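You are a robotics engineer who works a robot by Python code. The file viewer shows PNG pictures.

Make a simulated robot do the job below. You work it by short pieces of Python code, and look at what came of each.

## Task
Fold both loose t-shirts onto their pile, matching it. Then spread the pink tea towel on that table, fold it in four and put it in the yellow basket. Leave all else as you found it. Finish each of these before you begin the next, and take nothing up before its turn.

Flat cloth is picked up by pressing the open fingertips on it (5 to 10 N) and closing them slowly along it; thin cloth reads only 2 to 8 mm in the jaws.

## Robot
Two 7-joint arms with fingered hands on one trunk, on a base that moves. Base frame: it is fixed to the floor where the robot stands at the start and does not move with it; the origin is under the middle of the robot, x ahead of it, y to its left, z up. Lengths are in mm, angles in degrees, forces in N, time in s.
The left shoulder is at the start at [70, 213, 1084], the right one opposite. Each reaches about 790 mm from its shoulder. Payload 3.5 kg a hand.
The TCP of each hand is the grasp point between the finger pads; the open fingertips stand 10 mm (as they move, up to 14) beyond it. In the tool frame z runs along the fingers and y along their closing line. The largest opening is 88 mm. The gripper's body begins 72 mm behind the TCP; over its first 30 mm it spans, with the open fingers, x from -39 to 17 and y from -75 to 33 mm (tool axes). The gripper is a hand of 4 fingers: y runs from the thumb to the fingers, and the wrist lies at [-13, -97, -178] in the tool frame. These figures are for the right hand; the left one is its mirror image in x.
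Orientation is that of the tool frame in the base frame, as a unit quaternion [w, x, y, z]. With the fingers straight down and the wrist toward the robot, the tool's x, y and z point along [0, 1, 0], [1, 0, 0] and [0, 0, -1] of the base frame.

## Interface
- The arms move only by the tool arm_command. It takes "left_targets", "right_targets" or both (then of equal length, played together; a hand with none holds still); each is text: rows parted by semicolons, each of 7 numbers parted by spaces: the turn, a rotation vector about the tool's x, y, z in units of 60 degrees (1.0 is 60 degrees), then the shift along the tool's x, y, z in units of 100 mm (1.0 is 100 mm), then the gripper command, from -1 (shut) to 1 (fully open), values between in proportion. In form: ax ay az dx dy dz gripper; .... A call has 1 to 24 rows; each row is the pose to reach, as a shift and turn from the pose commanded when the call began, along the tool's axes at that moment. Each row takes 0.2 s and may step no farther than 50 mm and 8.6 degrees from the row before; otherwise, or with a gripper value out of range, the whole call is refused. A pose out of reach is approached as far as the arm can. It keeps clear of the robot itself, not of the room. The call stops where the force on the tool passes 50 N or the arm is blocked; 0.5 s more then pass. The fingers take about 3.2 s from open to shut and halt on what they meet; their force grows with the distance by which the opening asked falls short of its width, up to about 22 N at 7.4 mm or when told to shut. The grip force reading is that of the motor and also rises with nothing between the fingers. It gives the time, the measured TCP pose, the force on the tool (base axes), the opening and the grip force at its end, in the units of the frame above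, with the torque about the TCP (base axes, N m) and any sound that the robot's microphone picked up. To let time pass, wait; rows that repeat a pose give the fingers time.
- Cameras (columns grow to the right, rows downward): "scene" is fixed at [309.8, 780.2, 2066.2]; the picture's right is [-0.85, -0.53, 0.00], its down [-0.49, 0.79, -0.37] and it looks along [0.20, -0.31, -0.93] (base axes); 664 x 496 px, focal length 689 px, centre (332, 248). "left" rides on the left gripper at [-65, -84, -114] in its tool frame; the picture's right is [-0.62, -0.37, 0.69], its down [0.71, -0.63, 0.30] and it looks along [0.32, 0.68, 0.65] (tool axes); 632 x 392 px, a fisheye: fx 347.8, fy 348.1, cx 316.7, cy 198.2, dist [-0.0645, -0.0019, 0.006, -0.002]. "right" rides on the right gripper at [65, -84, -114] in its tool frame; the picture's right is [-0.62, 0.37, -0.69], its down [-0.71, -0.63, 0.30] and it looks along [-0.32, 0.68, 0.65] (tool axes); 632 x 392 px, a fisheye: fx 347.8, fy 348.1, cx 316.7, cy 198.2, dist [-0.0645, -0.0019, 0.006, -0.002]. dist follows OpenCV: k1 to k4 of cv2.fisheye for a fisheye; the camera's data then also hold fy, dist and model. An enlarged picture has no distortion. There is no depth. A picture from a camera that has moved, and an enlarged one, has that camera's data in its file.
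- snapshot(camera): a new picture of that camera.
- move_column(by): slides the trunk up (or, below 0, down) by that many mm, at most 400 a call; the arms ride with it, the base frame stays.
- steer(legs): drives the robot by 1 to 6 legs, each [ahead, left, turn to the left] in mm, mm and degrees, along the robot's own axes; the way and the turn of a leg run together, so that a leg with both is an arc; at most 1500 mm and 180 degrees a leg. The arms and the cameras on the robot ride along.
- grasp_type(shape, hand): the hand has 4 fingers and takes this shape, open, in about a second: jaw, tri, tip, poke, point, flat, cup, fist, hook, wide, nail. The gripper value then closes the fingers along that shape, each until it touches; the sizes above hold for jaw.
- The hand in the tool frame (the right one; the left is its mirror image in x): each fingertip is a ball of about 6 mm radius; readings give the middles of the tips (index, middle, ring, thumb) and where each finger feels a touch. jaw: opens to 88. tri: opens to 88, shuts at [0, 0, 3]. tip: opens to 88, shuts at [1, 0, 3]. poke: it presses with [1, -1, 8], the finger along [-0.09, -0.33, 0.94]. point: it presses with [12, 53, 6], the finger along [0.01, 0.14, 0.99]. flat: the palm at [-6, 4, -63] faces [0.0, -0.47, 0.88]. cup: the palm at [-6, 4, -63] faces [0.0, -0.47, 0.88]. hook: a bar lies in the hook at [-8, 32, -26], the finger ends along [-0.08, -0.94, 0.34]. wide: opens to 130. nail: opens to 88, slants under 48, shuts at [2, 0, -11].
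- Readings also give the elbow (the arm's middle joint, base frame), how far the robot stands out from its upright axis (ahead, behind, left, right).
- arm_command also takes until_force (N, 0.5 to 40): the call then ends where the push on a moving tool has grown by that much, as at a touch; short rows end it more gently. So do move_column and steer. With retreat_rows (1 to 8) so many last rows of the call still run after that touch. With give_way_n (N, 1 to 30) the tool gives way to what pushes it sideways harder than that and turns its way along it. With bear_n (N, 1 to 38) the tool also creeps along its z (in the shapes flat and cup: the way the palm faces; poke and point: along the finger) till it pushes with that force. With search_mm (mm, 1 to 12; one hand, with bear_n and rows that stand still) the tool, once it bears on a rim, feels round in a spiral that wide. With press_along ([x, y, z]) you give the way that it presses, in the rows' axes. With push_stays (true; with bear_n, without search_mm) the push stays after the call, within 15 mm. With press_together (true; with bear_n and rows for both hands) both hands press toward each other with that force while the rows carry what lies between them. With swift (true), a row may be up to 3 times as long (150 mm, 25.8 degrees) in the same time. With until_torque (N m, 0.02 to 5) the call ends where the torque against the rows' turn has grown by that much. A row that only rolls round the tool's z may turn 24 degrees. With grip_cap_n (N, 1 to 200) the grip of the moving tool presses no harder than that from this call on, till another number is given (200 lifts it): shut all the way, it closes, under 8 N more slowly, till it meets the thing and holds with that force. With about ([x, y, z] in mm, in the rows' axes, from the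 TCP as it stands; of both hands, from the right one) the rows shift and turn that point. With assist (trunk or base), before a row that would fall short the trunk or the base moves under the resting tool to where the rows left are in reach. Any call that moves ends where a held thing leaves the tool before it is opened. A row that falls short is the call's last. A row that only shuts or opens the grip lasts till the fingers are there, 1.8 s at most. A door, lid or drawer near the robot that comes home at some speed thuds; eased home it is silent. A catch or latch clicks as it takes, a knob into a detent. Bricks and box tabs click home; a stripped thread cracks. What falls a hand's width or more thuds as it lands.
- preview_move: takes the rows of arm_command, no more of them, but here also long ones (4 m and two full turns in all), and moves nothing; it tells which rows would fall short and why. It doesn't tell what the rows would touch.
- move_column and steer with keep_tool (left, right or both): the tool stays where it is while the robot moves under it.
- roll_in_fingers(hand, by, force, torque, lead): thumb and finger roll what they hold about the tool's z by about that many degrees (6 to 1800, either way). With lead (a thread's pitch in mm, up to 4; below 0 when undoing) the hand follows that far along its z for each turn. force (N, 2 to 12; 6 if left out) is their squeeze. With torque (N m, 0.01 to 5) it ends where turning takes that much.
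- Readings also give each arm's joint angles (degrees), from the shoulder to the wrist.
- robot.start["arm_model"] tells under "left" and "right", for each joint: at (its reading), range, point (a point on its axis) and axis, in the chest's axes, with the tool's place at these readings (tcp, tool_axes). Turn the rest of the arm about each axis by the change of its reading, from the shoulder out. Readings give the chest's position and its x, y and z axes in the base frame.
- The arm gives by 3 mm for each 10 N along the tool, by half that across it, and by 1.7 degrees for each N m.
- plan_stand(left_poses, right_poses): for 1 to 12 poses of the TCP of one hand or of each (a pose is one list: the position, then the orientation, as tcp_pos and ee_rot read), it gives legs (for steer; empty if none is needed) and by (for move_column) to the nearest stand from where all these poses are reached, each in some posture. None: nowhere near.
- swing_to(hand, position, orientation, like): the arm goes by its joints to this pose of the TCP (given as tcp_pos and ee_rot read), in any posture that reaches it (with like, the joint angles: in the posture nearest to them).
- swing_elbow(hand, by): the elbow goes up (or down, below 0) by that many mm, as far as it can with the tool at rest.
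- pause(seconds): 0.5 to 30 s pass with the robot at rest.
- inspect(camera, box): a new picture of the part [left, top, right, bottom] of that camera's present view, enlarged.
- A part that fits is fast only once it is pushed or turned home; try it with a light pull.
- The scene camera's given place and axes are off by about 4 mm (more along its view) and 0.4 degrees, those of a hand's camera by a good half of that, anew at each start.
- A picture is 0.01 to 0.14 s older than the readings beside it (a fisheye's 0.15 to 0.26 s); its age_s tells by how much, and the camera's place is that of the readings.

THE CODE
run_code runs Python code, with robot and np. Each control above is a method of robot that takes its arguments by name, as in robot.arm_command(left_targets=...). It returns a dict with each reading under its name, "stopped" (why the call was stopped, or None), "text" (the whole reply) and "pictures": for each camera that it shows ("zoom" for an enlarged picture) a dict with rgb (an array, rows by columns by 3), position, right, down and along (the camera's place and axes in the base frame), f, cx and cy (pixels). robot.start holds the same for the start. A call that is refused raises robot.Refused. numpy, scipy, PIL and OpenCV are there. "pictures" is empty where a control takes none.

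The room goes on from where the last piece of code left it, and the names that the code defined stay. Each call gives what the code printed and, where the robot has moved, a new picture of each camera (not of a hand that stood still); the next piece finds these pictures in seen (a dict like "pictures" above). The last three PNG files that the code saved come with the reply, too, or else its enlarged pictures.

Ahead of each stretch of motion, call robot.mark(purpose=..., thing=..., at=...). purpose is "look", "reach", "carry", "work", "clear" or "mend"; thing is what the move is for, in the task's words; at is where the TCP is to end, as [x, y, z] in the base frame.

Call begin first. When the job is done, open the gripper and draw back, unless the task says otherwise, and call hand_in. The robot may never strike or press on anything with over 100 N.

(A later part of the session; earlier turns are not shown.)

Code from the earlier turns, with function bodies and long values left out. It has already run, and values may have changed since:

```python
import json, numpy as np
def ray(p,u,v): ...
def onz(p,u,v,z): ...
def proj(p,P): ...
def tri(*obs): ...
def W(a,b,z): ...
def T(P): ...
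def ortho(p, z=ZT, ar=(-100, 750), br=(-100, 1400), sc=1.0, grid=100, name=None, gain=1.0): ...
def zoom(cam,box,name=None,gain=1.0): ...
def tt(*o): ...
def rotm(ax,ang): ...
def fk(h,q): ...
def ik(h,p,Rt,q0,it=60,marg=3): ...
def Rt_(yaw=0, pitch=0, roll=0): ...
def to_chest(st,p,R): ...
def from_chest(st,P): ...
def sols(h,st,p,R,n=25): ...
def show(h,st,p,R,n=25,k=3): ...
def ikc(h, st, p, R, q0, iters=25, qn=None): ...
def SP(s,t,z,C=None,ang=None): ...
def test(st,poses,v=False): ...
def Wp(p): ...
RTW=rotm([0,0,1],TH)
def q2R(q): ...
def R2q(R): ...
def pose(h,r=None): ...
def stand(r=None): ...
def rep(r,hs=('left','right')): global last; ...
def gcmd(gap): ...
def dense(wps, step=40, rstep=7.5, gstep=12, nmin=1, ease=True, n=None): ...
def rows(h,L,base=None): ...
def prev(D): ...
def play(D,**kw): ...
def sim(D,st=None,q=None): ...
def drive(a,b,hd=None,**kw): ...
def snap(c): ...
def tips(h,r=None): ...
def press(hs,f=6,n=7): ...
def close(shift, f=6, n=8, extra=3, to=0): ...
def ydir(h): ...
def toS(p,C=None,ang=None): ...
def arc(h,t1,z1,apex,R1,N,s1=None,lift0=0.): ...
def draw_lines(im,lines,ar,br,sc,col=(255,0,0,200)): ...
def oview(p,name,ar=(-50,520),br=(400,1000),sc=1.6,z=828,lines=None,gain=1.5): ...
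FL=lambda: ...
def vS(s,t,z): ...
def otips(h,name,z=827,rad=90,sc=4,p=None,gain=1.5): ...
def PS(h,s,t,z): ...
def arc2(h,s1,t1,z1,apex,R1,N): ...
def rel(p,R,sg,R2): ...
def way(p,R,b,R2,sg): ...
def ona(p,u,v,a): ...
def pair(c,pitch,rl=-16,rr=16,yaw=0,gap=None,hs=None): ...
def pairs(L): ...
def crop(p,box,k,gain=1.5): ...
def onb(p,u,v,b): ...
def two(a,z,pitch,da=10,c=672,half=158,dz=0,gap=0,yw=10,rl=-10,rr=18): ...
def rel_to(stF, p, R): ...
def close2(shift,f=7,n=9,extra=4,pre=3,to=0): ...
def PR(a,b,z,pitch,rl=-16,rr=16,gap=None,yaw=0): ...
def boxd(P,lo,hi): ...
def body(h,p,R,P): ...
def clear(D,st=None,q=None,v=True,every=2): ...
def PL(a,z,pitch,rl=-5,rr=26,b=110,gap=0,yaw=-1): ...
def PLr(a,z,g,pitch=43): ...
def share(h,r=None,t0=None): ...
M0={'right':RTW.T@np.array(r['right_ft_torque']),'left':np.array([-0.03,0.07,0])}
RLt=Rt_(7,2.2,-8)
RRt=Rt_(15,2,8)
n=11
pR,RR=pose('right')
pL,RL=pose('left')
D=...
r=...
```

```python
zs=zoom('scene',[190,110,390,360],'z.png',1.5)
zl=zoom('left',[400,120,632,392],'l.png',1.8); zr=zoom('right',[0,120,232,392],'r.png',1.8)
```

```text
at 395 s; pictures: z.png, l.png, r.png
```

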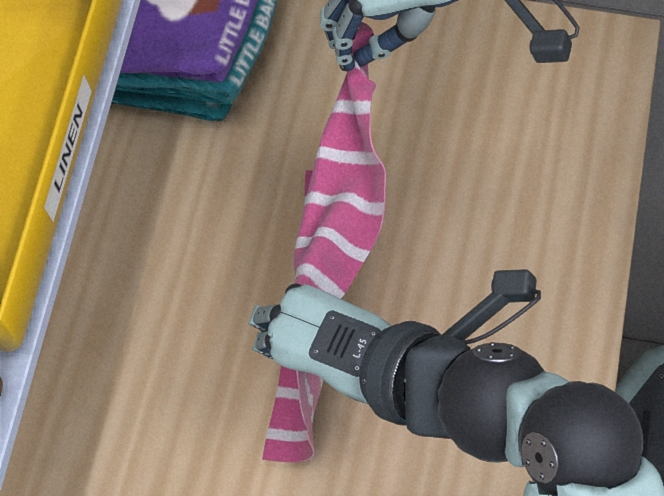

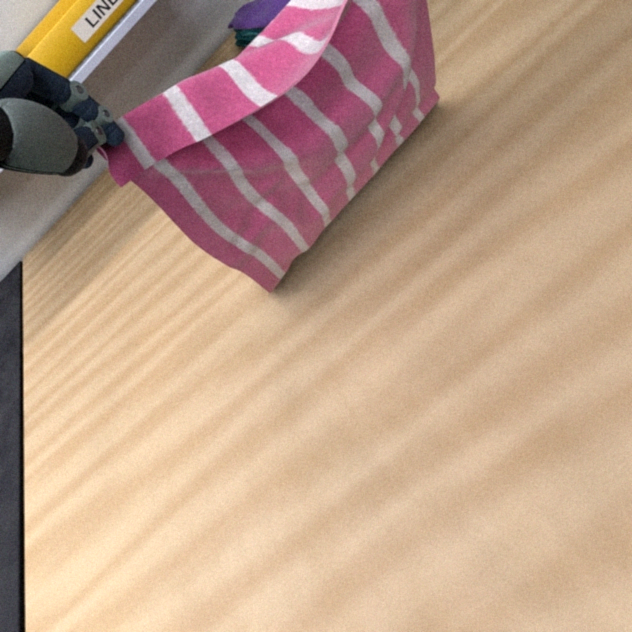

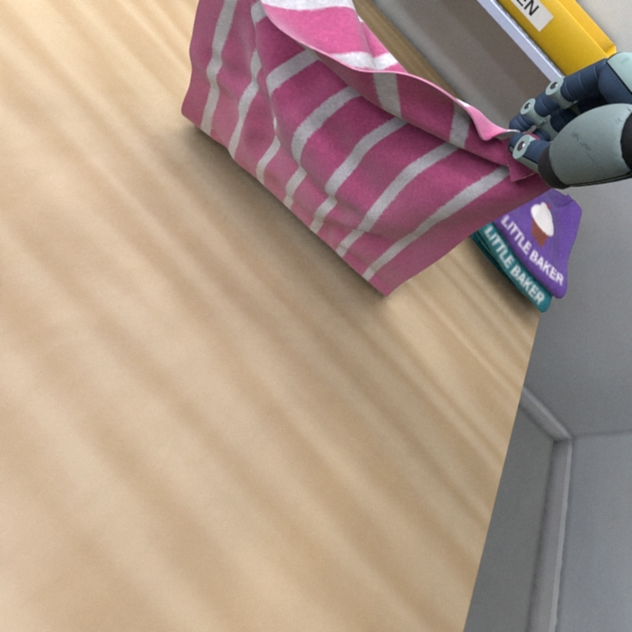

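```python
print('LL',tt((zl,270,293),(zr,182,112)),tt((zl,270,293),(zs,264,459)),T(onz(zs,264,459,826)).round(),T(onz(zl,270,293,826)).round(),T(onz(zr,182,112,826)).round())
print('LR',tt((zl,439,99),(zr,385,296)),tt((zr,385,296),(zs,306,171)),T(onz(zs,306,171,826)).round(),T(onz(zl,439,99,826)).round(),T(onz(zr,385,296,826)).round())
print('TL',T(ona(zl,121,186,245)) if False else '')
```

```text
LL (array([268., 531., 839.]), [1.7, 1.7]) (array([308., 530., 775.]), [16.9, 16.9]) [315. 532. 826.] [274. 533. 826.] [271. 539. 826.]
LR (array([287., 228., 825.]), [1.0, 1.0]) (array([339., 201., 726.]), [15.6, 15.6]) [335. 235. 826.] [288. 229. 826.] [286. 228. 826.]
TL
at 395 s; pictures: none, as the robot has not moved
```

```python
import time as _t
def posesA(yl,yr,aN=65,sep=262,b0=330):
    aF=aN+sep
    L=[(np.array([aF,b0,1235.]),Rt_(yl,30,-8)),(np.array([aF,b0+180,1030.]),Rt_(yl,15,-8)),(np.array([aF,b0+385,850.]),Rt_(yl,8,-8)),(np.array([aF,b0+375,832.]),Rt_(yl,2,-8)),(np.array([aF,b0+200,980.]),Rt_(yl,5,-8)),(np.array([aF,b0+10,850.]),Rt_(yl,14,-8))]
    Rr=[(np.array([aN,b0,1235.]),Rt_(yr,30,8)),(np.array([aN,b0+180,1030.]),Rt_(yr,15,8)),(np.array([aN,b0+385,850.]),Rt_(yr,8,8)),(np.array([aN,b0+375,832.]),Rt_(yr,2,8)),(np.array([aN,b0+200,980.]),Rt_(yr,5,8)),(np.array([aN,b0+10,850.]),Rt_(yr,14,8))]
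    return L,Rr
t0=_t.time(); res=[]
L,Rr=posesA(-100,-55)
for hd in (-35,-50,-65):
  for sa in (-210,-290):
    for sb in (700,800,900):
        st=(sa,sb,hd,1190)
        res.append((test(st,{'left':L}),test(st,{'right':Rr}),st))
for x in sorted(res,key=lambda x:-min(x[0],x[1])): print(x)
print(_t.time()-t0)
```

```text
(33, 5, (-210, 800, -65, 1190))
(-23, -50, (-290, 800, -65, 1190))
(-13, -59, (-290, 700, -50, 1190))
(39, -75, (-210, 700, -50, 1190))
(-12, -80, (-210, 800, -50, 1190))
(32, -88, (-210, 700, -65, 1190))
(17, -89, (-290, 700, -65, 1190))
(16, -117, (-210, 700, -35, 1190))
(-181, -36, (-210, 900, -65, 1190))
(-215, -37, (-210, 900, -50, 1190))
(-220, -74, (-210, 800, -35, 1190))
(-231, 4, (-290, 800, -50, 1190))
(-264, -222, (-290, 700, -35, 1190))
(-265, -27, (-290, 900, -50, 1190))
(-275, -60, (-290, 800, -35, 1190))
(-300, 7, (-290, 900, -65, 1190))
(-316, -34, (-210, 900, -35, 1190))
(-365, -18, (-290, 900, -35, 1190))
2.956296920776367
at 395 s; pictures: none, as the robot has not moved
```

```python
res=[]
for yl,yr in ((-100,-55),(-95,-45),(-105,-65)):
  L,Rr=posesA(yl,yr,aN=70)
  for hd in (-62,-72,-82):
    for sa in (-205,-235):
      for sb in (800,835,870):
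        st=(sa,sb,hd,1190)
        res.append((test(st,{'left':L}),test(st,{'right':Rr}),st,yl,yr))
for x in sorted(res,key=lambda x:-min(x[0],x[1]))[:12]: print(x)
x=sorted(res,key=lambda x:-min(x[0],x[1]))[0]; L,Rr=posesA(x[3],x[4],aN=70); test(x[2],{'left':L,'right':Rr},True)
```

```text
(27, 11, (-205, 870, -72, 1190), -100, -55)
(32, 10, (-205, 835, -72, 1190), -95, -45)
(35, 10, (-205, 870, -72, 1190), -95, -45)
(37, 8, (-205, 800, -62, 1190), -95, -45)
(36, 7, (-235, 800, -62, 1190), -95, -45)
(20, 6, (-205, 835, -62, 1190), -100, -55)
(30, 6, (-205, 835, -72, 1190), -100, -55)
(31, 6, (-235, 835, -72, 1190), -95, -45)
(9, 6, (-235, 870, -72, 1190), -95, -45)
(31, 5, (-205, 800, -72, 1190), -95, -45)
(29, 4, (-205, 870, -82, 1190), -100, -55)
(37, 3, (-205, 800, -62, 1190), -100, -55)
left [ 332.  330. 1235.] q [124.  46.  55.  49.  19. -45. -72.] elb [ 262.  749. 1303.] wr [ 398.  492. 1337.] 46
left [ 332.  510. 1030.] q [122.  83.  60.  92.  42. -25. -96.] elb [ 310.  907. 1210.] wr [ 393.  640. 1173.] 42
left [332. 715. 850.] q [  84.  108.   64.  101.   25.  -28. -117.] elb [ 270. 1025. 1185.] wr [ 389.  827. 1009.] 39
left [332. 705. 832.] q [  76.  102.   70.  100.   25.  -23. -113.] elb [ 285.  997. 1190.] wr [ 386.  800. 1003.] 44
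left [332. 530. 980.] q [105.  81.  75.  90.  50. -21. -99.] elb [ 312.  892. 1202.] wr [ 388.  634. 1145.] 34
left [332. 340. 850.] q [ 75.  37.  68.  29.   7. -41. -86.] elb [ 239.  689. 1117.] wr [392. 468. 996.] 27
right [  70.  330. 1235.] q [128.   8.  77.  83.  48.  18. -26.] elb [-327.  511. 1368.] wr [ -59.  449. 1338.] 31
right [  70.  510. 1030.] q [121. -10.  74. 108.  65.  30.  15.] elb [-236.  528. 1332.] wr [ -40.  602. 1173.] 13
right [ 70. 715. 850.] q [ 41. -12.  79. 105.  13.  99. -75.] elb [-245.  594.  975.] wr [ -30.  792. 1009.] 11
right [ 70. 705. 832.] q [ 37. -10.  84. 102.   5.  95. -87.] elb [-261.  604.  959.] wr [ -20.  768. 1003.] 13
right [ 70. 530. 980.] q [  39.   -9.  117.  108.  -18.  100. -143.] elb [-261.  581.  974.] wr [ -25.  600. 1145.] 14
right [ 70. 340. 850.] q [ 58.   8. 104.  72.  22.  46. -90.] elb [-319.  493. 1041.] wr [-39. 430. 996.] 31
at 395 s; pictures: none, as the robot has not moved
```

```python
def posesB(c,half=131,yw=12):
    P={}
    for h,s in (('left',1),('right',-1)):
        R=lambda p: Rt_(-s*yw,p,-s*8)
        P[h]=[(np.array([418,c+s*half,1235.]),R(30)),(np.array([235,c+s*half,1030.]),R(12)),(np.array([45,c+s*half,850.]),R(2)),(np.array([45,c+s*half,832.]),R(2)),(np.array([220,c+s*half,985.]),R(4)),(np.array([405,c+s*half,850.]),R(14))]
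    return P
for cz in (1195,1230,1268):
    for sa in (-284,-310,-340):
        print(cz,sa,[test((sa,353,0,cz),posesB(c,yw=yw)) for c in (353,390) for yw in (12,25)])
test((-284,353,0,1268),posesB(390),True)
```

```text
1195 -284 [-6, 4, -7, 4]
1195 -310 [6, 8, 5, 8]
1195 -340 [11, -12, 11, -17]
1230 -284 [7, 9, 7, 10]
1230 -310 [11, 13, 11, 13]
1230 -340 [-12, -208, -17, -69]
1268 -284 [14, 16, 14, 16]
1268 -310 [17, -17, 13, -23]
1268 -340 [-60, -200, -232, -203]
left [ 418.  521. 1235.] q [115.  40.  69.  81.  27.   8. -57.] elb [   7.  734. 1363.] wr [ 258.  593. 1338.] 55
left [ 235.  521. 1030.] q [106.  56.  60. 120.  29.  30. -51.] elb [ -36.  796. 1306.] wr [ 115.  585. 1180.] 24
left [ 45. 521. 850.] q [ 70.  61.  44. 130. -22.  49. -93.] elb [ -72.  812. 1194.] wr [ -48.  579. 1021.] 14
left [ 45. 521. 832.] q [ 67.  59.  44. 126. -25.  48. -94.] elb [ -67.  806. 1183.] wr [ -48.  579. 1003.] 18
left [220. 521. 985.] q [101.  53.  60. 116.  33.  27. -48.] elb [ -20.  785. 1294.] wr [ 121.  580. 1152.] 28
left [405. 521. 850.] q [ 72.  22.  60.  45.   2.   1. -64.] elb [  49.  650. 1169.] wr [280. 586. 996.] 43
right [ 418.  259. 1235.] q [114.  30.  71.  80.  30.  15. -51.] elb [  31.   13. 1371.] wr [ 258.  187. 1338.] 53
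right [ 235.  259. 1030.] q [105.  41.  63. 118.  36.  37. -36.] elb [  19.  -35. 1317.] wr [ 115.  195. 1180.] 26
right [ 45. 259. 850.] q [ 76.  38.  38. 129. -19.  64. -74.] elb [  14.  -30. 1189.] wr [ -48.  201. 1021.] 15
right [ 45. 259. 832.] q [ 73.  38.  38. 125. -24.  63. -79.] elb [  10.  -27. 1173.] wr [ -48.  201. 1003.] 19
right [220. 259. 985.] q [100.  38.  63. 114.  39.  33. -34.] elb [  29.  -24. 1299.] wr [ 121.  200. 1152.] 30
right [405. 259. 850.] q [ 72.  13.  59.  43.   5.   7. -60.] elb [  59.   98. 1166.] wr [279. 194. 996.] 36
at 395 s; pictures: none, as the robot has not moved
```

```python
robot.mark(purpose='work',thing='pink tea towel: hang it free over the far side of the table',at=W(405,528,1245).tolist())
r=rep(robot.move_column(by=135))
if not r['stopped']:
    D=dense({'left':[(np.array([330,521,1265.]),Rt_(-14,26,-8),0),(np.array([406,528,1245.]),Rt_(-16,30,-8),0)],'right':[(np.array([330,278,1263.]),Rt_(14,26,8),0),(np.array([406,277,1243.]),Rt_(16,30,8),0)]},step=20)
    r=prev(D); q_=clear(D,every=4)
    if 'every row is in reach' in r['text']:
        r=play(D)
        zs=zoom('scene',[100,110,300,360],'z.png',1.5)
        zl=zoom('left',[400,120,632,392],'l.png',1.8); zr=zoom('right',[0,120,232,392],'r.png',1.8)
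```

```text
t 396.8 stopped None stand [-2.8370e+02  3.5280e+02 -1.0000e-01  1.2433e+03]
  left [ 258.3  509.6 1280.2] y [ 0.91 -0.19  0.36] z [ 0.32 -0.22 -0.92] F [0.4 0.6 0. ] gap 2.6 gf 22.2 q [120, 52, 100, 110, 71, 10, -39] elb [ -37.  779. 1350.]
  right [ 257.6  278.5 1277.6] y [0.91 0.2  0.36] z [ 0.32  0.21 -0.92] F [-0.2 -0.5 -0.2] gap 4.4 gf 10.2 q [124, 38, 95, 109, 70, 14, -27] elb [  -8.  -19. 1385.]
preview N 8 : every row is in reach
left fingertips at the last pose, as now bent (base frame): [[673.0, 621.0, 1246.0], [683.0, 637.0, 1247.0], [677.0, 650.0, 1244.0], [681.0, 628.0, 1253.0]]
right fingertips at the last pose, as now bent (base frame): [[775.0, 404.0, 1247.0], [784.0, 392.0, 1244.0], [790.0, 380.0, 1242.0], [771.0, 393.0, 1243.0]]
left 0 [ 268.  511. 1278.] [122.  52.  94. 108.  65.   9. -41.] elb [ -44.  778. 1355.] wr [ 124.  582. 1403.] e 0 m 19 clr 178 17 zmin 1279
left 4 [ 355.  524. 1259.] [120.  48.  80.  92.  42.   7. -56.] elb [ -24.  764. 1349.] wr [ 204.  602. 1369.] e 0 m 42 clr 96 17 zmin 1261
left 7 [ 406.  528. 1245.] [115.  43.  76.  80.  32.   3. -62.] elb [  -2.  745. 1339.] wr [ 252.  611. 1347.] e 0 m 52 clr 58 17 zmin 1248
right 0 [ 267.  278. 1276.] [126.  37.  88. 106.  64.  14. -29.] elb [ -12.  -16. 1392.] wr [ 124.  209. 1402.] e 0 m 20 clr 177 17 zmin 1276
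right 4 [ 355.  278. 1257.] [123.  33.  75.  91.  42.  13. -43.] elb [ 7.000e+00 -1.000e+00  1.379e+03] wr [ 204.  200. 1367.] e 0 m 42 clr 95 17 zmin 1259
right 7 [ 406.  277. 1243.] [117.  30.  73.  80.  32.  10. -51.] elb [  27.   17. 1361.] wr [ 252.  194. 1346.] e 0 m 52 clr 56 17 zmin 1246
t 399.4 stopped None stand [-2.8370e+02  3.5280e+02 -1.0000e-01  1.2446e+03]
  left [ 405.3  528.5 1246.4] y [ 0.83 -0.24  0.5 ] z [ 0.44 -0.27 -0.86] F [0.7 0.6 0.3] gap 2.6 gf 21.4 q [106, 45, 95, 81, 42, 8, -70] elb [   7.  754. 1309.]
  right [ 404.5  275.9 1243.8] y [0.83 0.23 0.5 ] z [ 0.44  0.27 -0.86] F [-0.2 -0.5 -0.4] gap 4.4 gf 10.1 q [110, 32, 88, 81, 40, 16, -58] elb [  35.    5. 1334.]
  extra {"left joints allow a turn about the tool's z of": [70.0, -90.0], "right joints allow a turn about the tool's z of": [70.0, -80.0]}
at 401 s; pictures: scene, right, left, z.png, l.png, r.png
```

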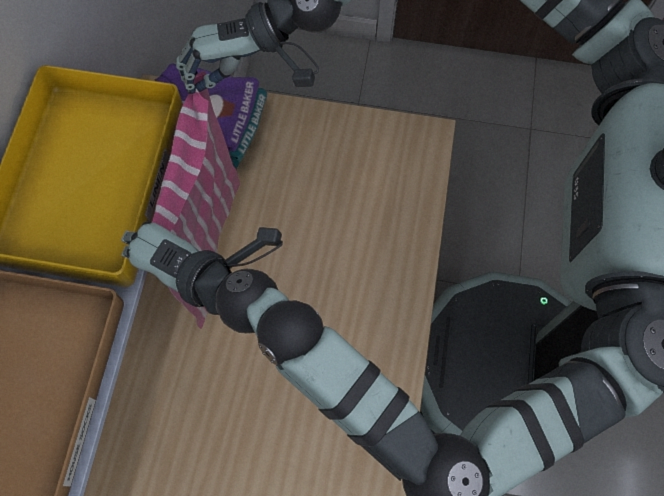

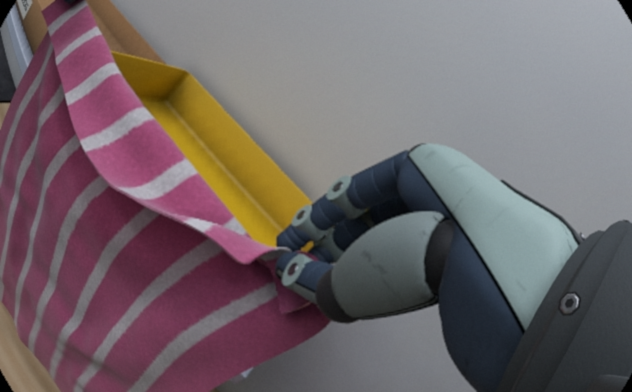

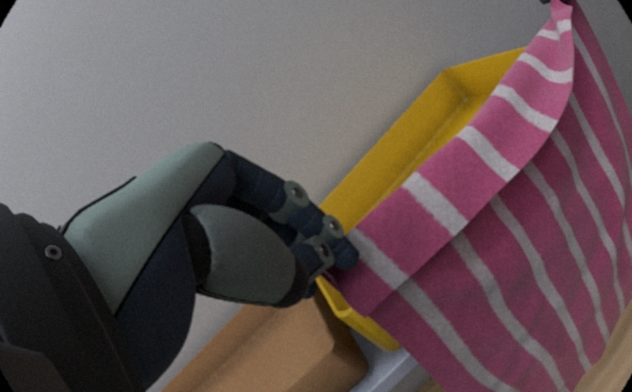

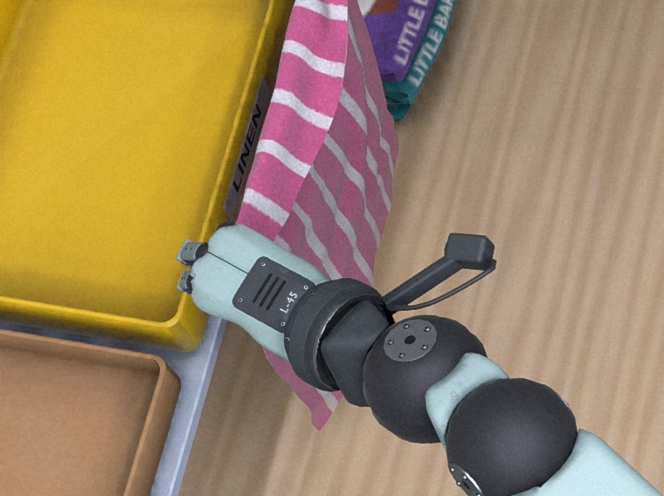

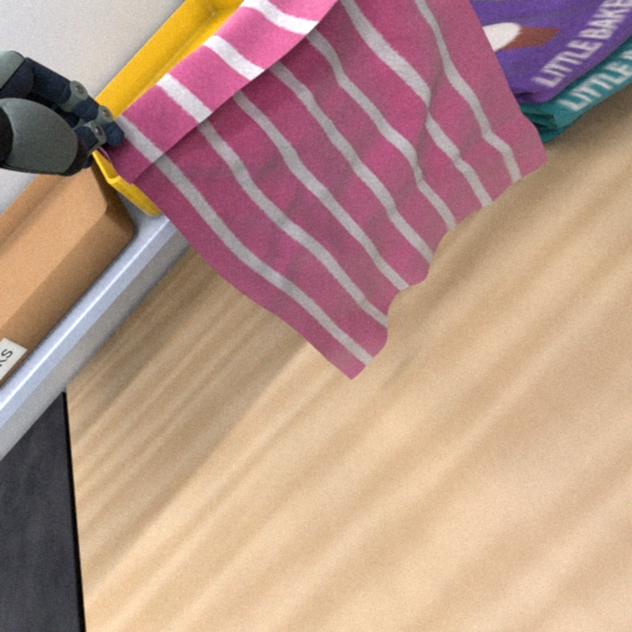

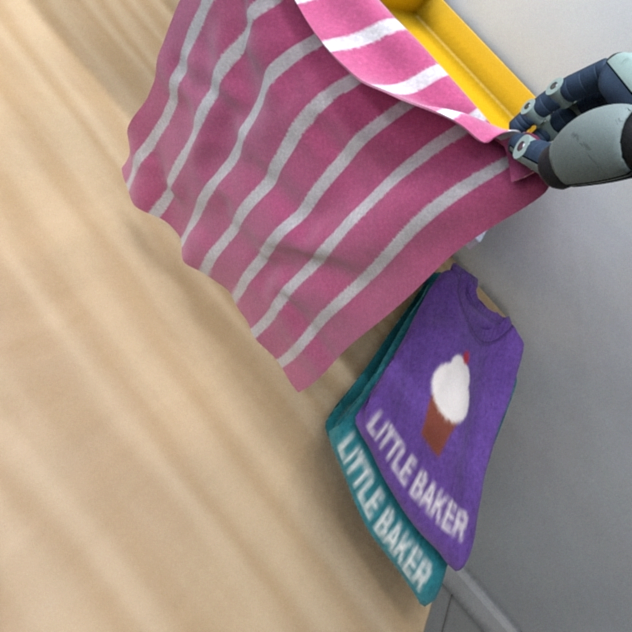

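```python
print('LL',tt((zl,353,378),(zr,123,172)),tt((zl,353,378),(zs,318,430)),tt((zr,123,172),(zs,318,430)))
print('LR',tt((zl,547,160),(zr,298,391)))
pl=snap('left'); pr=snap('right'); ps=snap('scene')
print('flap', tt((pl,516,177),(pr,83,150)), tt((pl,465,226),(pr,68,106)), tt((pl,557,127),(pr,122,190)))
zoom('left',[280,180,460,340],'l.png',1.9); zoom('right',[170,180,350,340],'r.png',1.6)
```

```text
LL (array([419., 544., 855.]), [2.8, 2.8]) (array([413., 540., 886.]), [7.1, 7.1]) (array([420., 535., 871.]), [3.6, 3.6])
LR (array([411., 238., 862.]), [3.4, 3.4])
flap (array([ 416.,  418., 1179.]), [6.2, 6.2]) (array([ 423.,  464., 1182.]), [7.4, 7.4]) (array([ 409.,  372., 1185.]), [0.9, 0.9])
at 402 s; pictures: l.png, r.png
```

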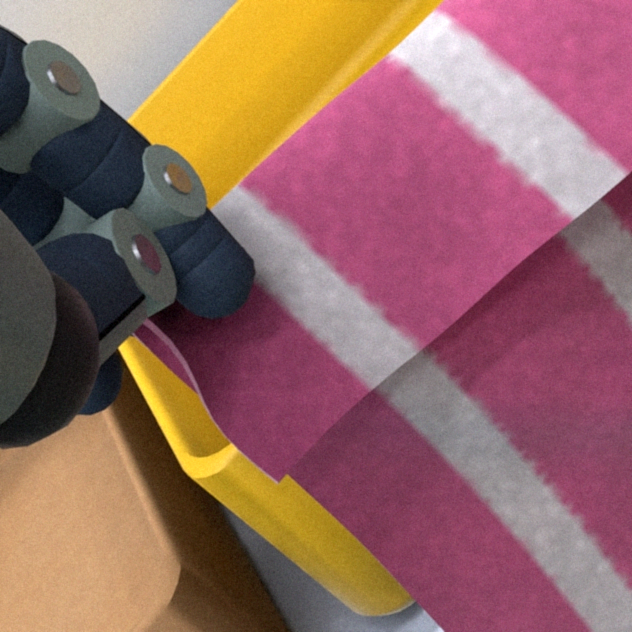

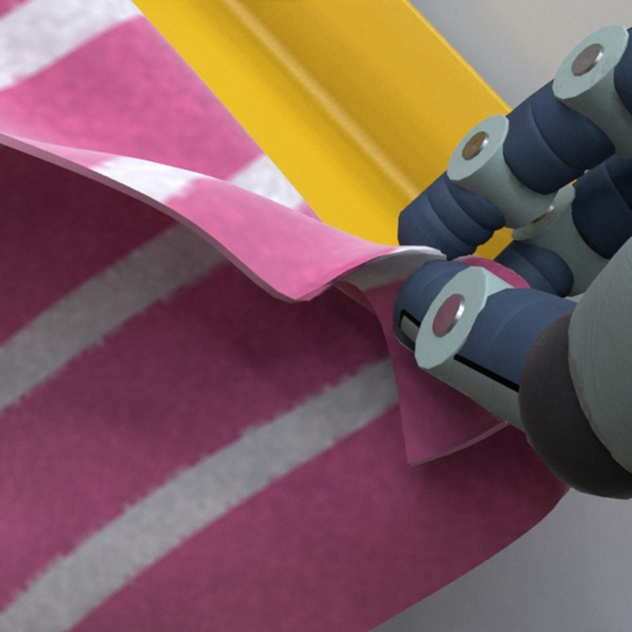

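```python
def TW(a,z,pitch,c=402,half=127,yw=16,gap=0,dl=(0,0,2)):
    return {'left':(np.array([a,c+half,z])+dl,Rt_(-yw,pitch,-8),gap),'right':(np.array([a,c-half,z],float),Rt_(yw,pitch,8),gap)}
D=dense(pairs([TW(419,1222,30),TW(420,1194,28),TW(390,1155,24),TW(300,1072,16),TW(200,985,8),TW(115,920,2),TW(70,886,0)]),step=24)
r=prev(D); q_=clear(D,every=2)
if 'every row is in reach' in r['text']:
    robot.mark(purpose='work',thing='pink tea towel: spread it on the table',at=W(*D['left'][-1][0]).tolist())
    r=play(D)
    p=snap('scene'); oview(p,'o.png',ar=(-60,520),br=(150,650),sc=1.8,z=827)
```

```text
preview N 22 : every row is in reach
left fingertips at the last pose, as now bent (base frame): [[362.0, 495.0, 890.0], [370.0, 510.0, 885.0], [364.0, 523.0, 885.0], [372.0, 501.0, 892.0]]
right fingertips at the last pose, as now bent (base frame): [[466.0, 274.0, 884.0], [475.0, 261.0, 882.0], [481.0, 249.0, 882.0], [462.0, 263.0, 886.0]]
left 0 [ 413.  529. 1238.] [105.  43.  92.  77.  39.   6. -71.] elb [  10.  745. 1308.] wr [ 258.  612. 1340.] e 0 m 45 clr 50 17 zmin 1241
left 2 [ 420.  529. 1194.] [103.  42.  88.  76.  35.   6. -71.] elb [  15.  741. 1298.] wr [ 270.  611. 1303.] e 0 m 49 clr 4 17 zmin 1197
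left 4 [ 387.  529. 1154.] [102.  47.  84.  85.  35.   9. -67.] elb [   3.  758. 1291.] wr [ 245.  609. 1275.] e 0 m 49 clr 30 16 zmin 1155
left 6 [ 351.  529. 1118.] [102.  51.  81.  95.  35.  12. -64.] elb [ -12.  775. 1286.] wr [ 215.  607. 1248.] e 0 m 49 clr 60 16 zmin 1118
left 8 [ 312.  529. 1085.] [102.  55.  78. 104.  36.  16. -61.] elb [ -26.  788. 1280.] wr [ 184.  604. 1223.] e 0 m 40 clr 89 16 zmin 1083
left 10 [ 274.  529. 1051.] [101.  58.  75. 111.  36.  20. -58.] elb [ -38.  799. 1273.] wr [ 154.  602. 1197.] e 0 m 33 clr 126 16 zmin 1048
left 12 [ 235.  529. 1017.] [ 99.  61.  72. 118.  35.  24. -57.] elb [ -48.  808. 1265.] wr [ 123.  600. 1170.] e 0 m 26 clr 169 16 zmin 1013
left 14 [196. 529. 984.] [ 97.  63.  69. 124.  34.  28. -57.] elb [ -58.  814. 1255.] wr [  92.  598. 1144.] e 0 m 20 clr 216 16 zmin 979
left 16 [156. 529. 953.] [ 94.  65.  66. 129.  32.  32. -58.] elb [ -68.  821. 1243.] wr [  59.  595. 1118.] e 0 m 15 clr 258 14 zmin 947
left 18 [115. 529. 922.] [ 89.  67.  63. 133.  28.  37. -61.] elb [ -77.  825. 1230.] wr [  26.  593. 1093.] e 0 m 11 clr 302 14 zmin 915
left 20 [ 78. 529. 894.] [ 82.  69.  60. 135.  21.  42. -68.] elb [ -89.  830. 1214.] wr [  -6.  592. 1068.] e 0 m 9 clr 344 14 zmin 887
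left 21 [ 70. 529. 888.] [ 80.  69.  60. 136.  19.  43. -70.] elb [ -93.  831. 1210.] wr [ -13.  591. 1063.] e 0 m 8 clr 353 14 zmin 881
right 0 [ 412.  275. 1236.] [109.  30.  85.  77.  37.  14. -60.] elb [  38.   13. 1330.] wr [ 258.  193. 1338.] e 0 m 47 clr 48 17 zmin 1239
right 2 [ 420.  275. 1192.] [106.  30.  82.  76.  33.  13. -60.] elb [  44.   17. 1316.] wr [ 270.  193. 1301.] e 0 m 51 clr 7 17 zmin 1195
right 4 [ 387.  275. 1152.] [106.  33.  79.  85.  35.  17. -56.] elb [  38.    2. 1310.] wr [ 245.  195. 1273.] e 0 m 49 clr 32 16 zmin 1153
right 6 [ 351.  275. 1116.] [105.  36.  77.  94.  36.  21. -51.] elb [  32.  -12. 1306.] wr [ 215.  197. 1246.] e 0 m 48 clr 61 16 zmin 1116
right 8 [ 312.  275. 1083.] [105.  38.  74. 103.  38.  24. -47.] elb [  26.  -22. 1301.] wr [ 184.  200. 1221.] e 0 m 41 clr 89 16 zmin 1081
right 10 [ 274.  275. 1049.] [104.  39.  71. 110.  39.  28. -43.] elb [  23.  -28. 1296.] wr [ 154.  202. 1195.] e 0 m 34 clr 126 16 zmin 1046
right 12 [ 235.  275. 1015.] [103.  40.  68. 116.  39.  33. -39.] elb [  22.  -32. 1288.] wr [ 123.  204. 1168.] e 0 m 28 clr 170 16 zmin 1011
right 14 [196. 275. 982.] [101.  40.  65. 122.  39.  37. -35.] elb [  24.  -32. 1279.] wr [  92.  206. 1142.] e 0 m 22 clr 217 16 zmin 977
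right 16 [156. 275. 951.] [ 98.  39.  62. 127.  40.  43. -32.] elb [  27.  -29. 1265.] wr [  59.  209. 1116.] e 0 m 17 clr 259 14 zmin 945
right 18 [115. 275. 920.] [ 94.  38.  60. 130.  40.  48. -30.] elb [  31.  -25. 1247.] wr [  26.  211. 1091.] e 0 m 14 clr 303 14 zmin 913
right 20 [ 78. 275. 892.] [ 88.  38.  58. 133.  38.  55. -31.] elb [  31.  -23. 1220.] wr [  -6.  212. 1066.] e 0 m 11 clr 345 14 zmin 885
right 21 [ 70. 275. 886.] [ 86.  38.  58. 133.  37.  57. -32.] elb [  30.  -23. 1213.] wr [ -13.  213. 1061.] e 0 m 11 clr 354 14 zmin 879
t 406.5 stopped None stand [-2.8370e+02  3.5280e+02 -1.0000e-01  1.2446e+03]
  left [ 69.6 529.6 889.6] y [ 0.96 -0.28 -0.  ] z [-0.04 -0.13 -0.99] F [ 0.7 -0.4  0.1] gap 2.4 gf 21.9 q [70, 72, 73, 137, 23, 44, -72] elb [-104.  837. 1195.]
  right [ 70.1 274.1 886.4] y [0.96 0.27 0.  ] z [-0.04  0.13 -0.99] F [ 0.2  0.8 -0.3] gap 4.4 gf 9.2 q [79, 42, 67, 134, 41, 58, -36] elb [  15.  -39. 1187.]
  extra {"left joints allow a turn about the tool's z of": [180.0, -10.0], "right joints allow a turn about the tool's z of": [0.0, 0.0]}
at 407 s; pictures: scene, right, left, o.png
```

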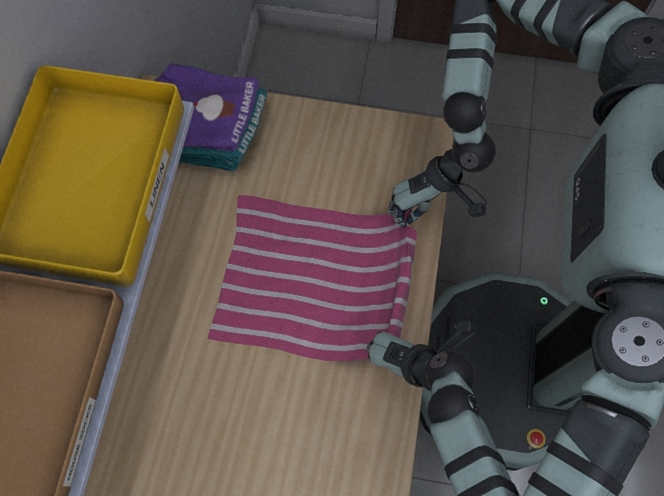

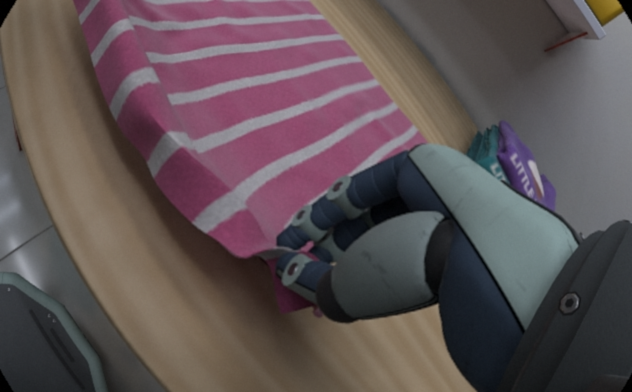

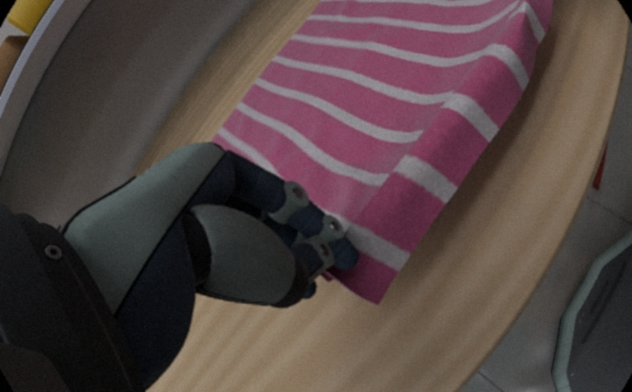

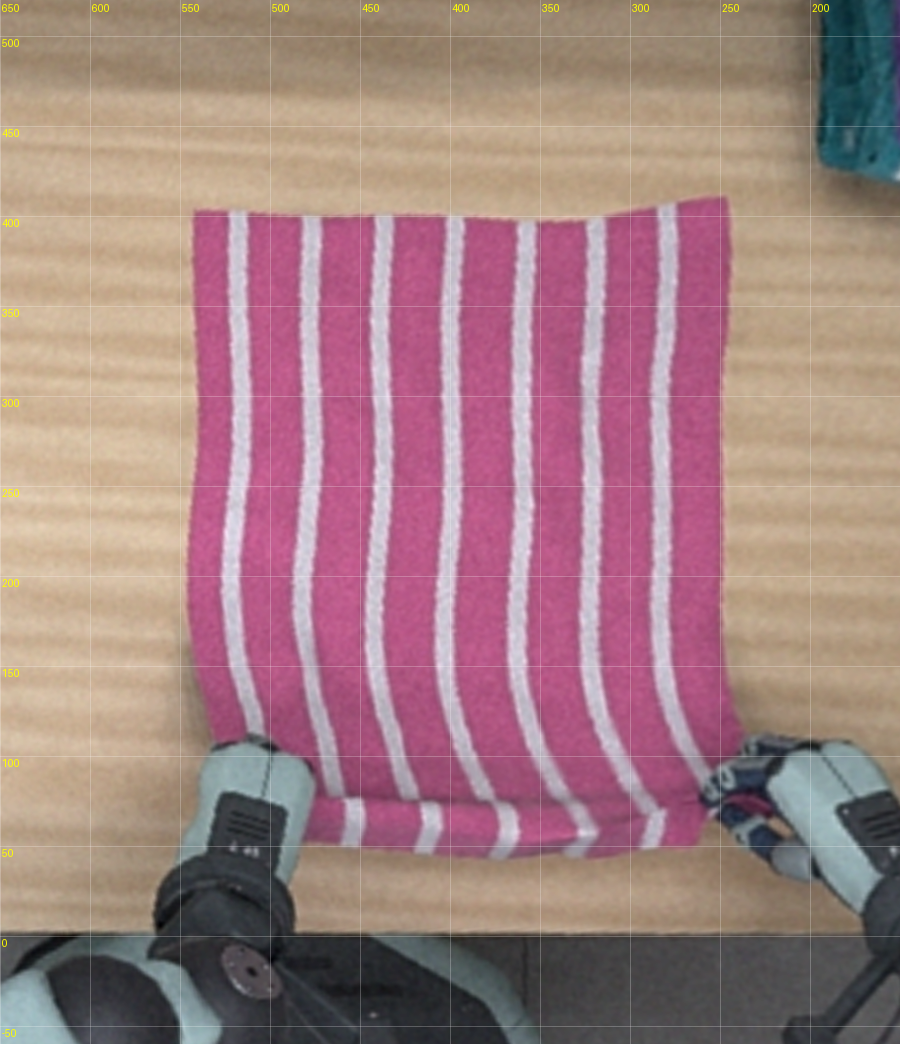

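```python
D=dense(pairs([TW(68,862,0,half=127),TW(62,845,1,half=126),TW(56,835,2,half=125,dl=(0,0,4)),TW(47,835,2,half=126,gap=22,dl=(0,0,4)),TW(39,837,2,half=127,gap=44,dl=(0,0,4)),TW(42,858,2,half=127,gap=46,dl=(0,0,3)),TW(55,890,2,half=128,gap=46)]),step=14,gstep=7)
r=prev(D)
if 'every row is in reach' in r['text']:
    robot.mark(purpose='work',thing='pink tea towel: lay its near edge down and let go',at=W(*D['left'][-1][0]).tolist())
    r=play(D)
    p=snap('scene'); oview(p,'o.png',ar=(-60,520),br=(150,650),sc=1.8,z=827)
    otips('left','l.png',z=826); otips('right','r.png',z=826)
```

```text
preview N 16 : every row is in reach
left fingertips at the last pose, as now bent (base frame): [[348.0, 489.0, 892.0], [357.0, 505.0, 888.0], [350.0, 517.0, 888.0], [359.0, 496.0, 895.0]]
right fingertips at the last pose, as now bent (base frame): [[453.0, 269.0, 888.0], [461.0, 255.0, 886.0], [467.0, 243.0, 886.0], [448.0, 257.0, 890.0]]
t 411.2 stopped None stand [-2.8370e+02  3.5280e+02 -1.0000e-01  1.2446e+03]
  left [ 54.1 529.5 890.6] y [ 0.96 -0.27  0.03] z [-0.01 -0.14 -0.99] F [0.2 0.4 0.4] gap 44.5 gf 0.0 q [68, 74, 69, 140, 13, 47, -80] elb [-118.  842. 1195.]
  right [ 55.5 274.3 889.5] y [0.96 0.28 0.04] z [-0.    0.14 -0.99] F [-0.2 -0.  -0.2] gap 44.4 gf 0.0 q [75, 44, 68, 138, 38, 63, -41] elb [   3.  -48. 1173.]
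  extra {"left joints allow a turn about the tool's z of": [120.0, -10.0], "right joints allow a turn about the tool's z of": [0.0, 0.0]}
at 411 s; pictures: scene, right, left, o.png, l.png, r.png
```

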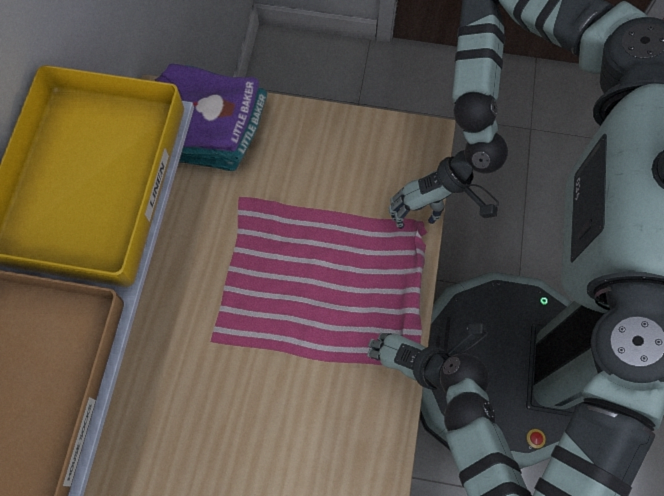

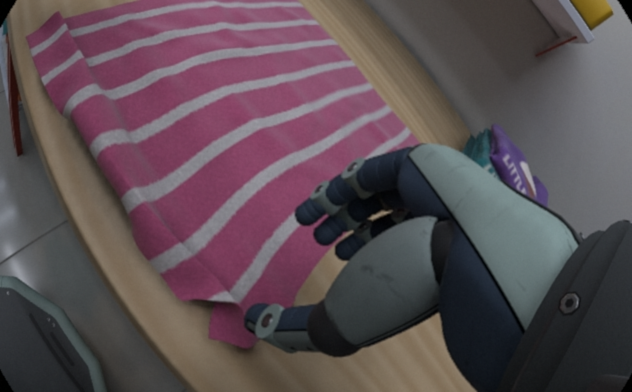

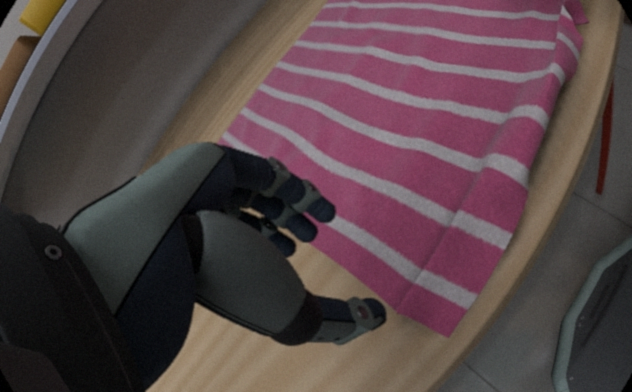

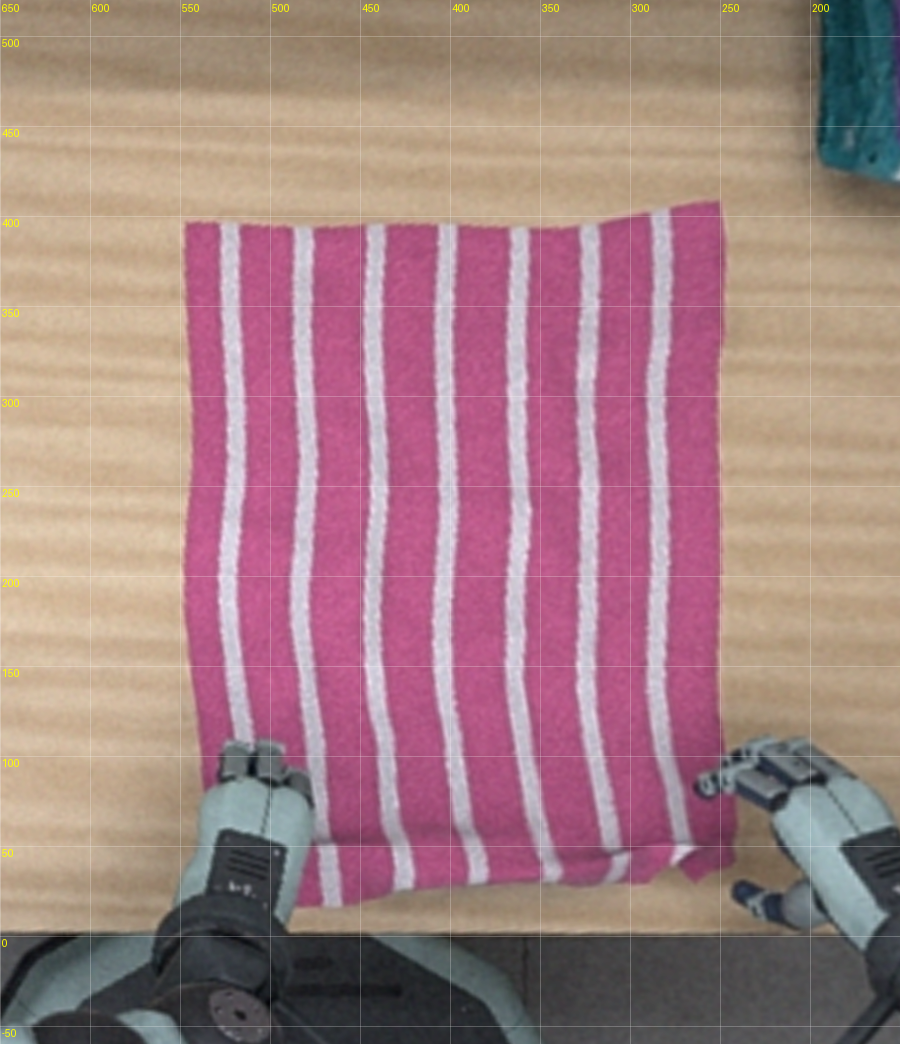

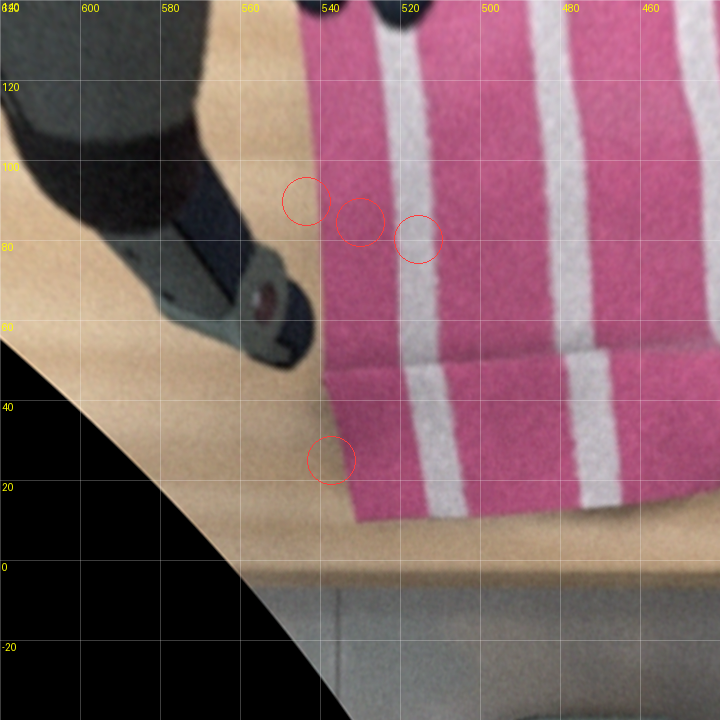

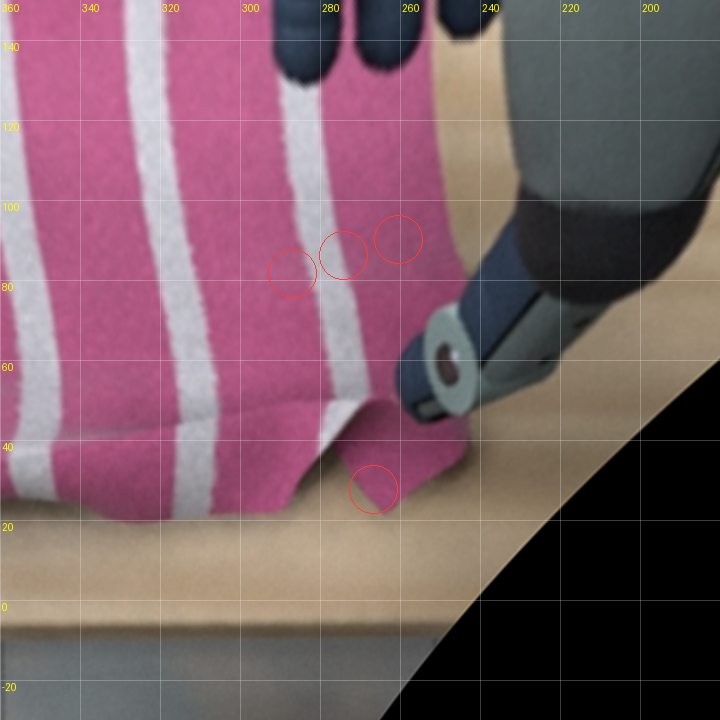

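```python
rep(robot.pause(seconds=1.5))
RLt=Rt_(-15,2,-8); RRt=Rt_(16,2,8)
gl=np.array([38,516,841.]); gr=np.array([46,273,839.])
D=dense({'left':[(gl+[3,2,18],RLt,38),(gl,RLt,38)],'right':[(gr+[2,0,18],RRt,38),(gr,RRt,38)]},step=18)
r=prev(D)
if 'every row is in reach' in r['text']:
    robot.mark(purpose='reach',thing='pink tea towel: near corners for the first halving',at=W(*gl).tolist())
    r=play(D)
    M0={h:RTW.T@np.array(r[h+'_ft_torque']) for h in ('left','right')}
    r=press(['left','right'],f=8,n=6)
    print(share('left',t0=M0['left']),share('right',t0=M0['right']))
    otips('left','l.png',z=826); otips('right','r.png',z=826)
    print(tips('left').round(),tips('right').round())
```

```text
t 412.7 stopped None stand [-2.8370e+02  3.5280e+02 -1.0000e-01  1.2446e+03]
  left [ 54.  529.4 890.6] y [ 0.96 -0.27  0.03] z [-0.01 -0.14 -0.99] F [0.2 0.5 0.2] gap 44.5 gf 0.0 q [68, 74, 69, 140, 13, 47, -80] elb [-118.  842. 1195.]
  right [ 55.6 273.3 889.9] y [0.96 0.28 0.04] z [-0.    0.14 -0.99] F [-0.4 -0.2  0. ] gap 44.4 gf 0.0 q [75, 45, 68, 138, 38, 63, -41] elb [   3.  -49. 1174.]
  extra {'left_mean force': [-0.06, 0.6, 0.42], 'right_mean force': [-0.2, -0.27, -0.08]}
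preview N 4 : every row is in reach
left fingertips at the last pose, as now bent (base frame): [[371.0, 474.0, 839.0], [369.0, 488.0, 838.0], [368.0, 502.0, 839.0], [312.0, 472.0, 837.0]]
right fingertips at the last pose, as now bent (base frame): [[461.0, 276.0, 837.0], [469.0, 266.0, 835.0], [478.0, 254.0, 836.0], [418.0, 236.0, 836.0]]
t 413.9 stopped None stand [-2.8370e+02  3.5280e+02 -1.0000e-01  1.2431e+03]
  left [ 38.4 515.6 840.7] y [ 0.96 -0.26  0.04] z [-0.   -0.14 -0.99] F [0.1 0.7 0.6] gap 37.9 gf 0.0 q [53, 68, 67, 134, -12, 49, -100] elb [-113.  830. 1153.]
  right [ 46.5 273.3 839. ] y [0.96 0.28 0.03] z [-0.01  0.14 -0.99] F [-0.3 -0.2 -0.1] gap 38.8 gf 0.1 q [66, 46, 56, 131, -7, 63, -81] elb [ -18.  -56. 1139.]
  extra {"left joints allow a turn about the tool's z of": [170.0, -70.0], "right joints allow a turn about the tool's z of": [10.0, -180.0]}
t 415.6 stopped None stand [-2.8370e+02  3.5280e+02 -1.0000e-01  1.2434e+03]
  left [ 38.5 513.6 831.2] y [ 0.96 -0.26  0.04] z [-0.   -0.14 -0.99] F [0.3 1.8 9.7] gap 38.2 gf 0.1 q [52, 66, 66, 132, -14, 49, -101] elb [-108.  825. 1147.]
  right [ 46.  274.9 830.1] y [0.96 0.28 0.04] z [-0.    0.14 -0.99] F [ 0.9 -1.9 11.7] gap 38.1 gf 0.0 q [66, 44, 53, 129, -13, 62, -85] elb [ -15.  -50. 1134.]
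  extra {'left_mean force': [-0.16, 1.15, 4.2], 'right_mean force': [0.72, -0.61, 4.75], 'right_touch': [None, None, None, [-4.8, -26.4, 9.4]], "left joints allow a turn about the tool's z of": [170.0, -70.0], "right joints allow a turn about the tool's z of": [70.0, -180.0]}
(array([0.3, 1.8, 9.7]), array([ 0.145,  0.167, -0.01 ]), 'along y', np.float64(-20.6), 'along x', np.float64(9.7)) (array([ 0.9, -1.9, 11.7]), array([-0.11,  0.1 ,  0.01]), 'along y', np.float64(-10.8), 'along x', np.float64(-6.6))
[[ 60. 501. 828.]
 [ 65. 515. 828.]
 [ 68. 529. 829.]
 [ 15. 521. 828.]] [[ 69. 287. 829.]
 [ 73. 274. 827.]
 [ 76. 259. 828.]
 [ 21. 268. 826.]]
at 416 s; pictures: scene, right, left, l.png, r.png
```

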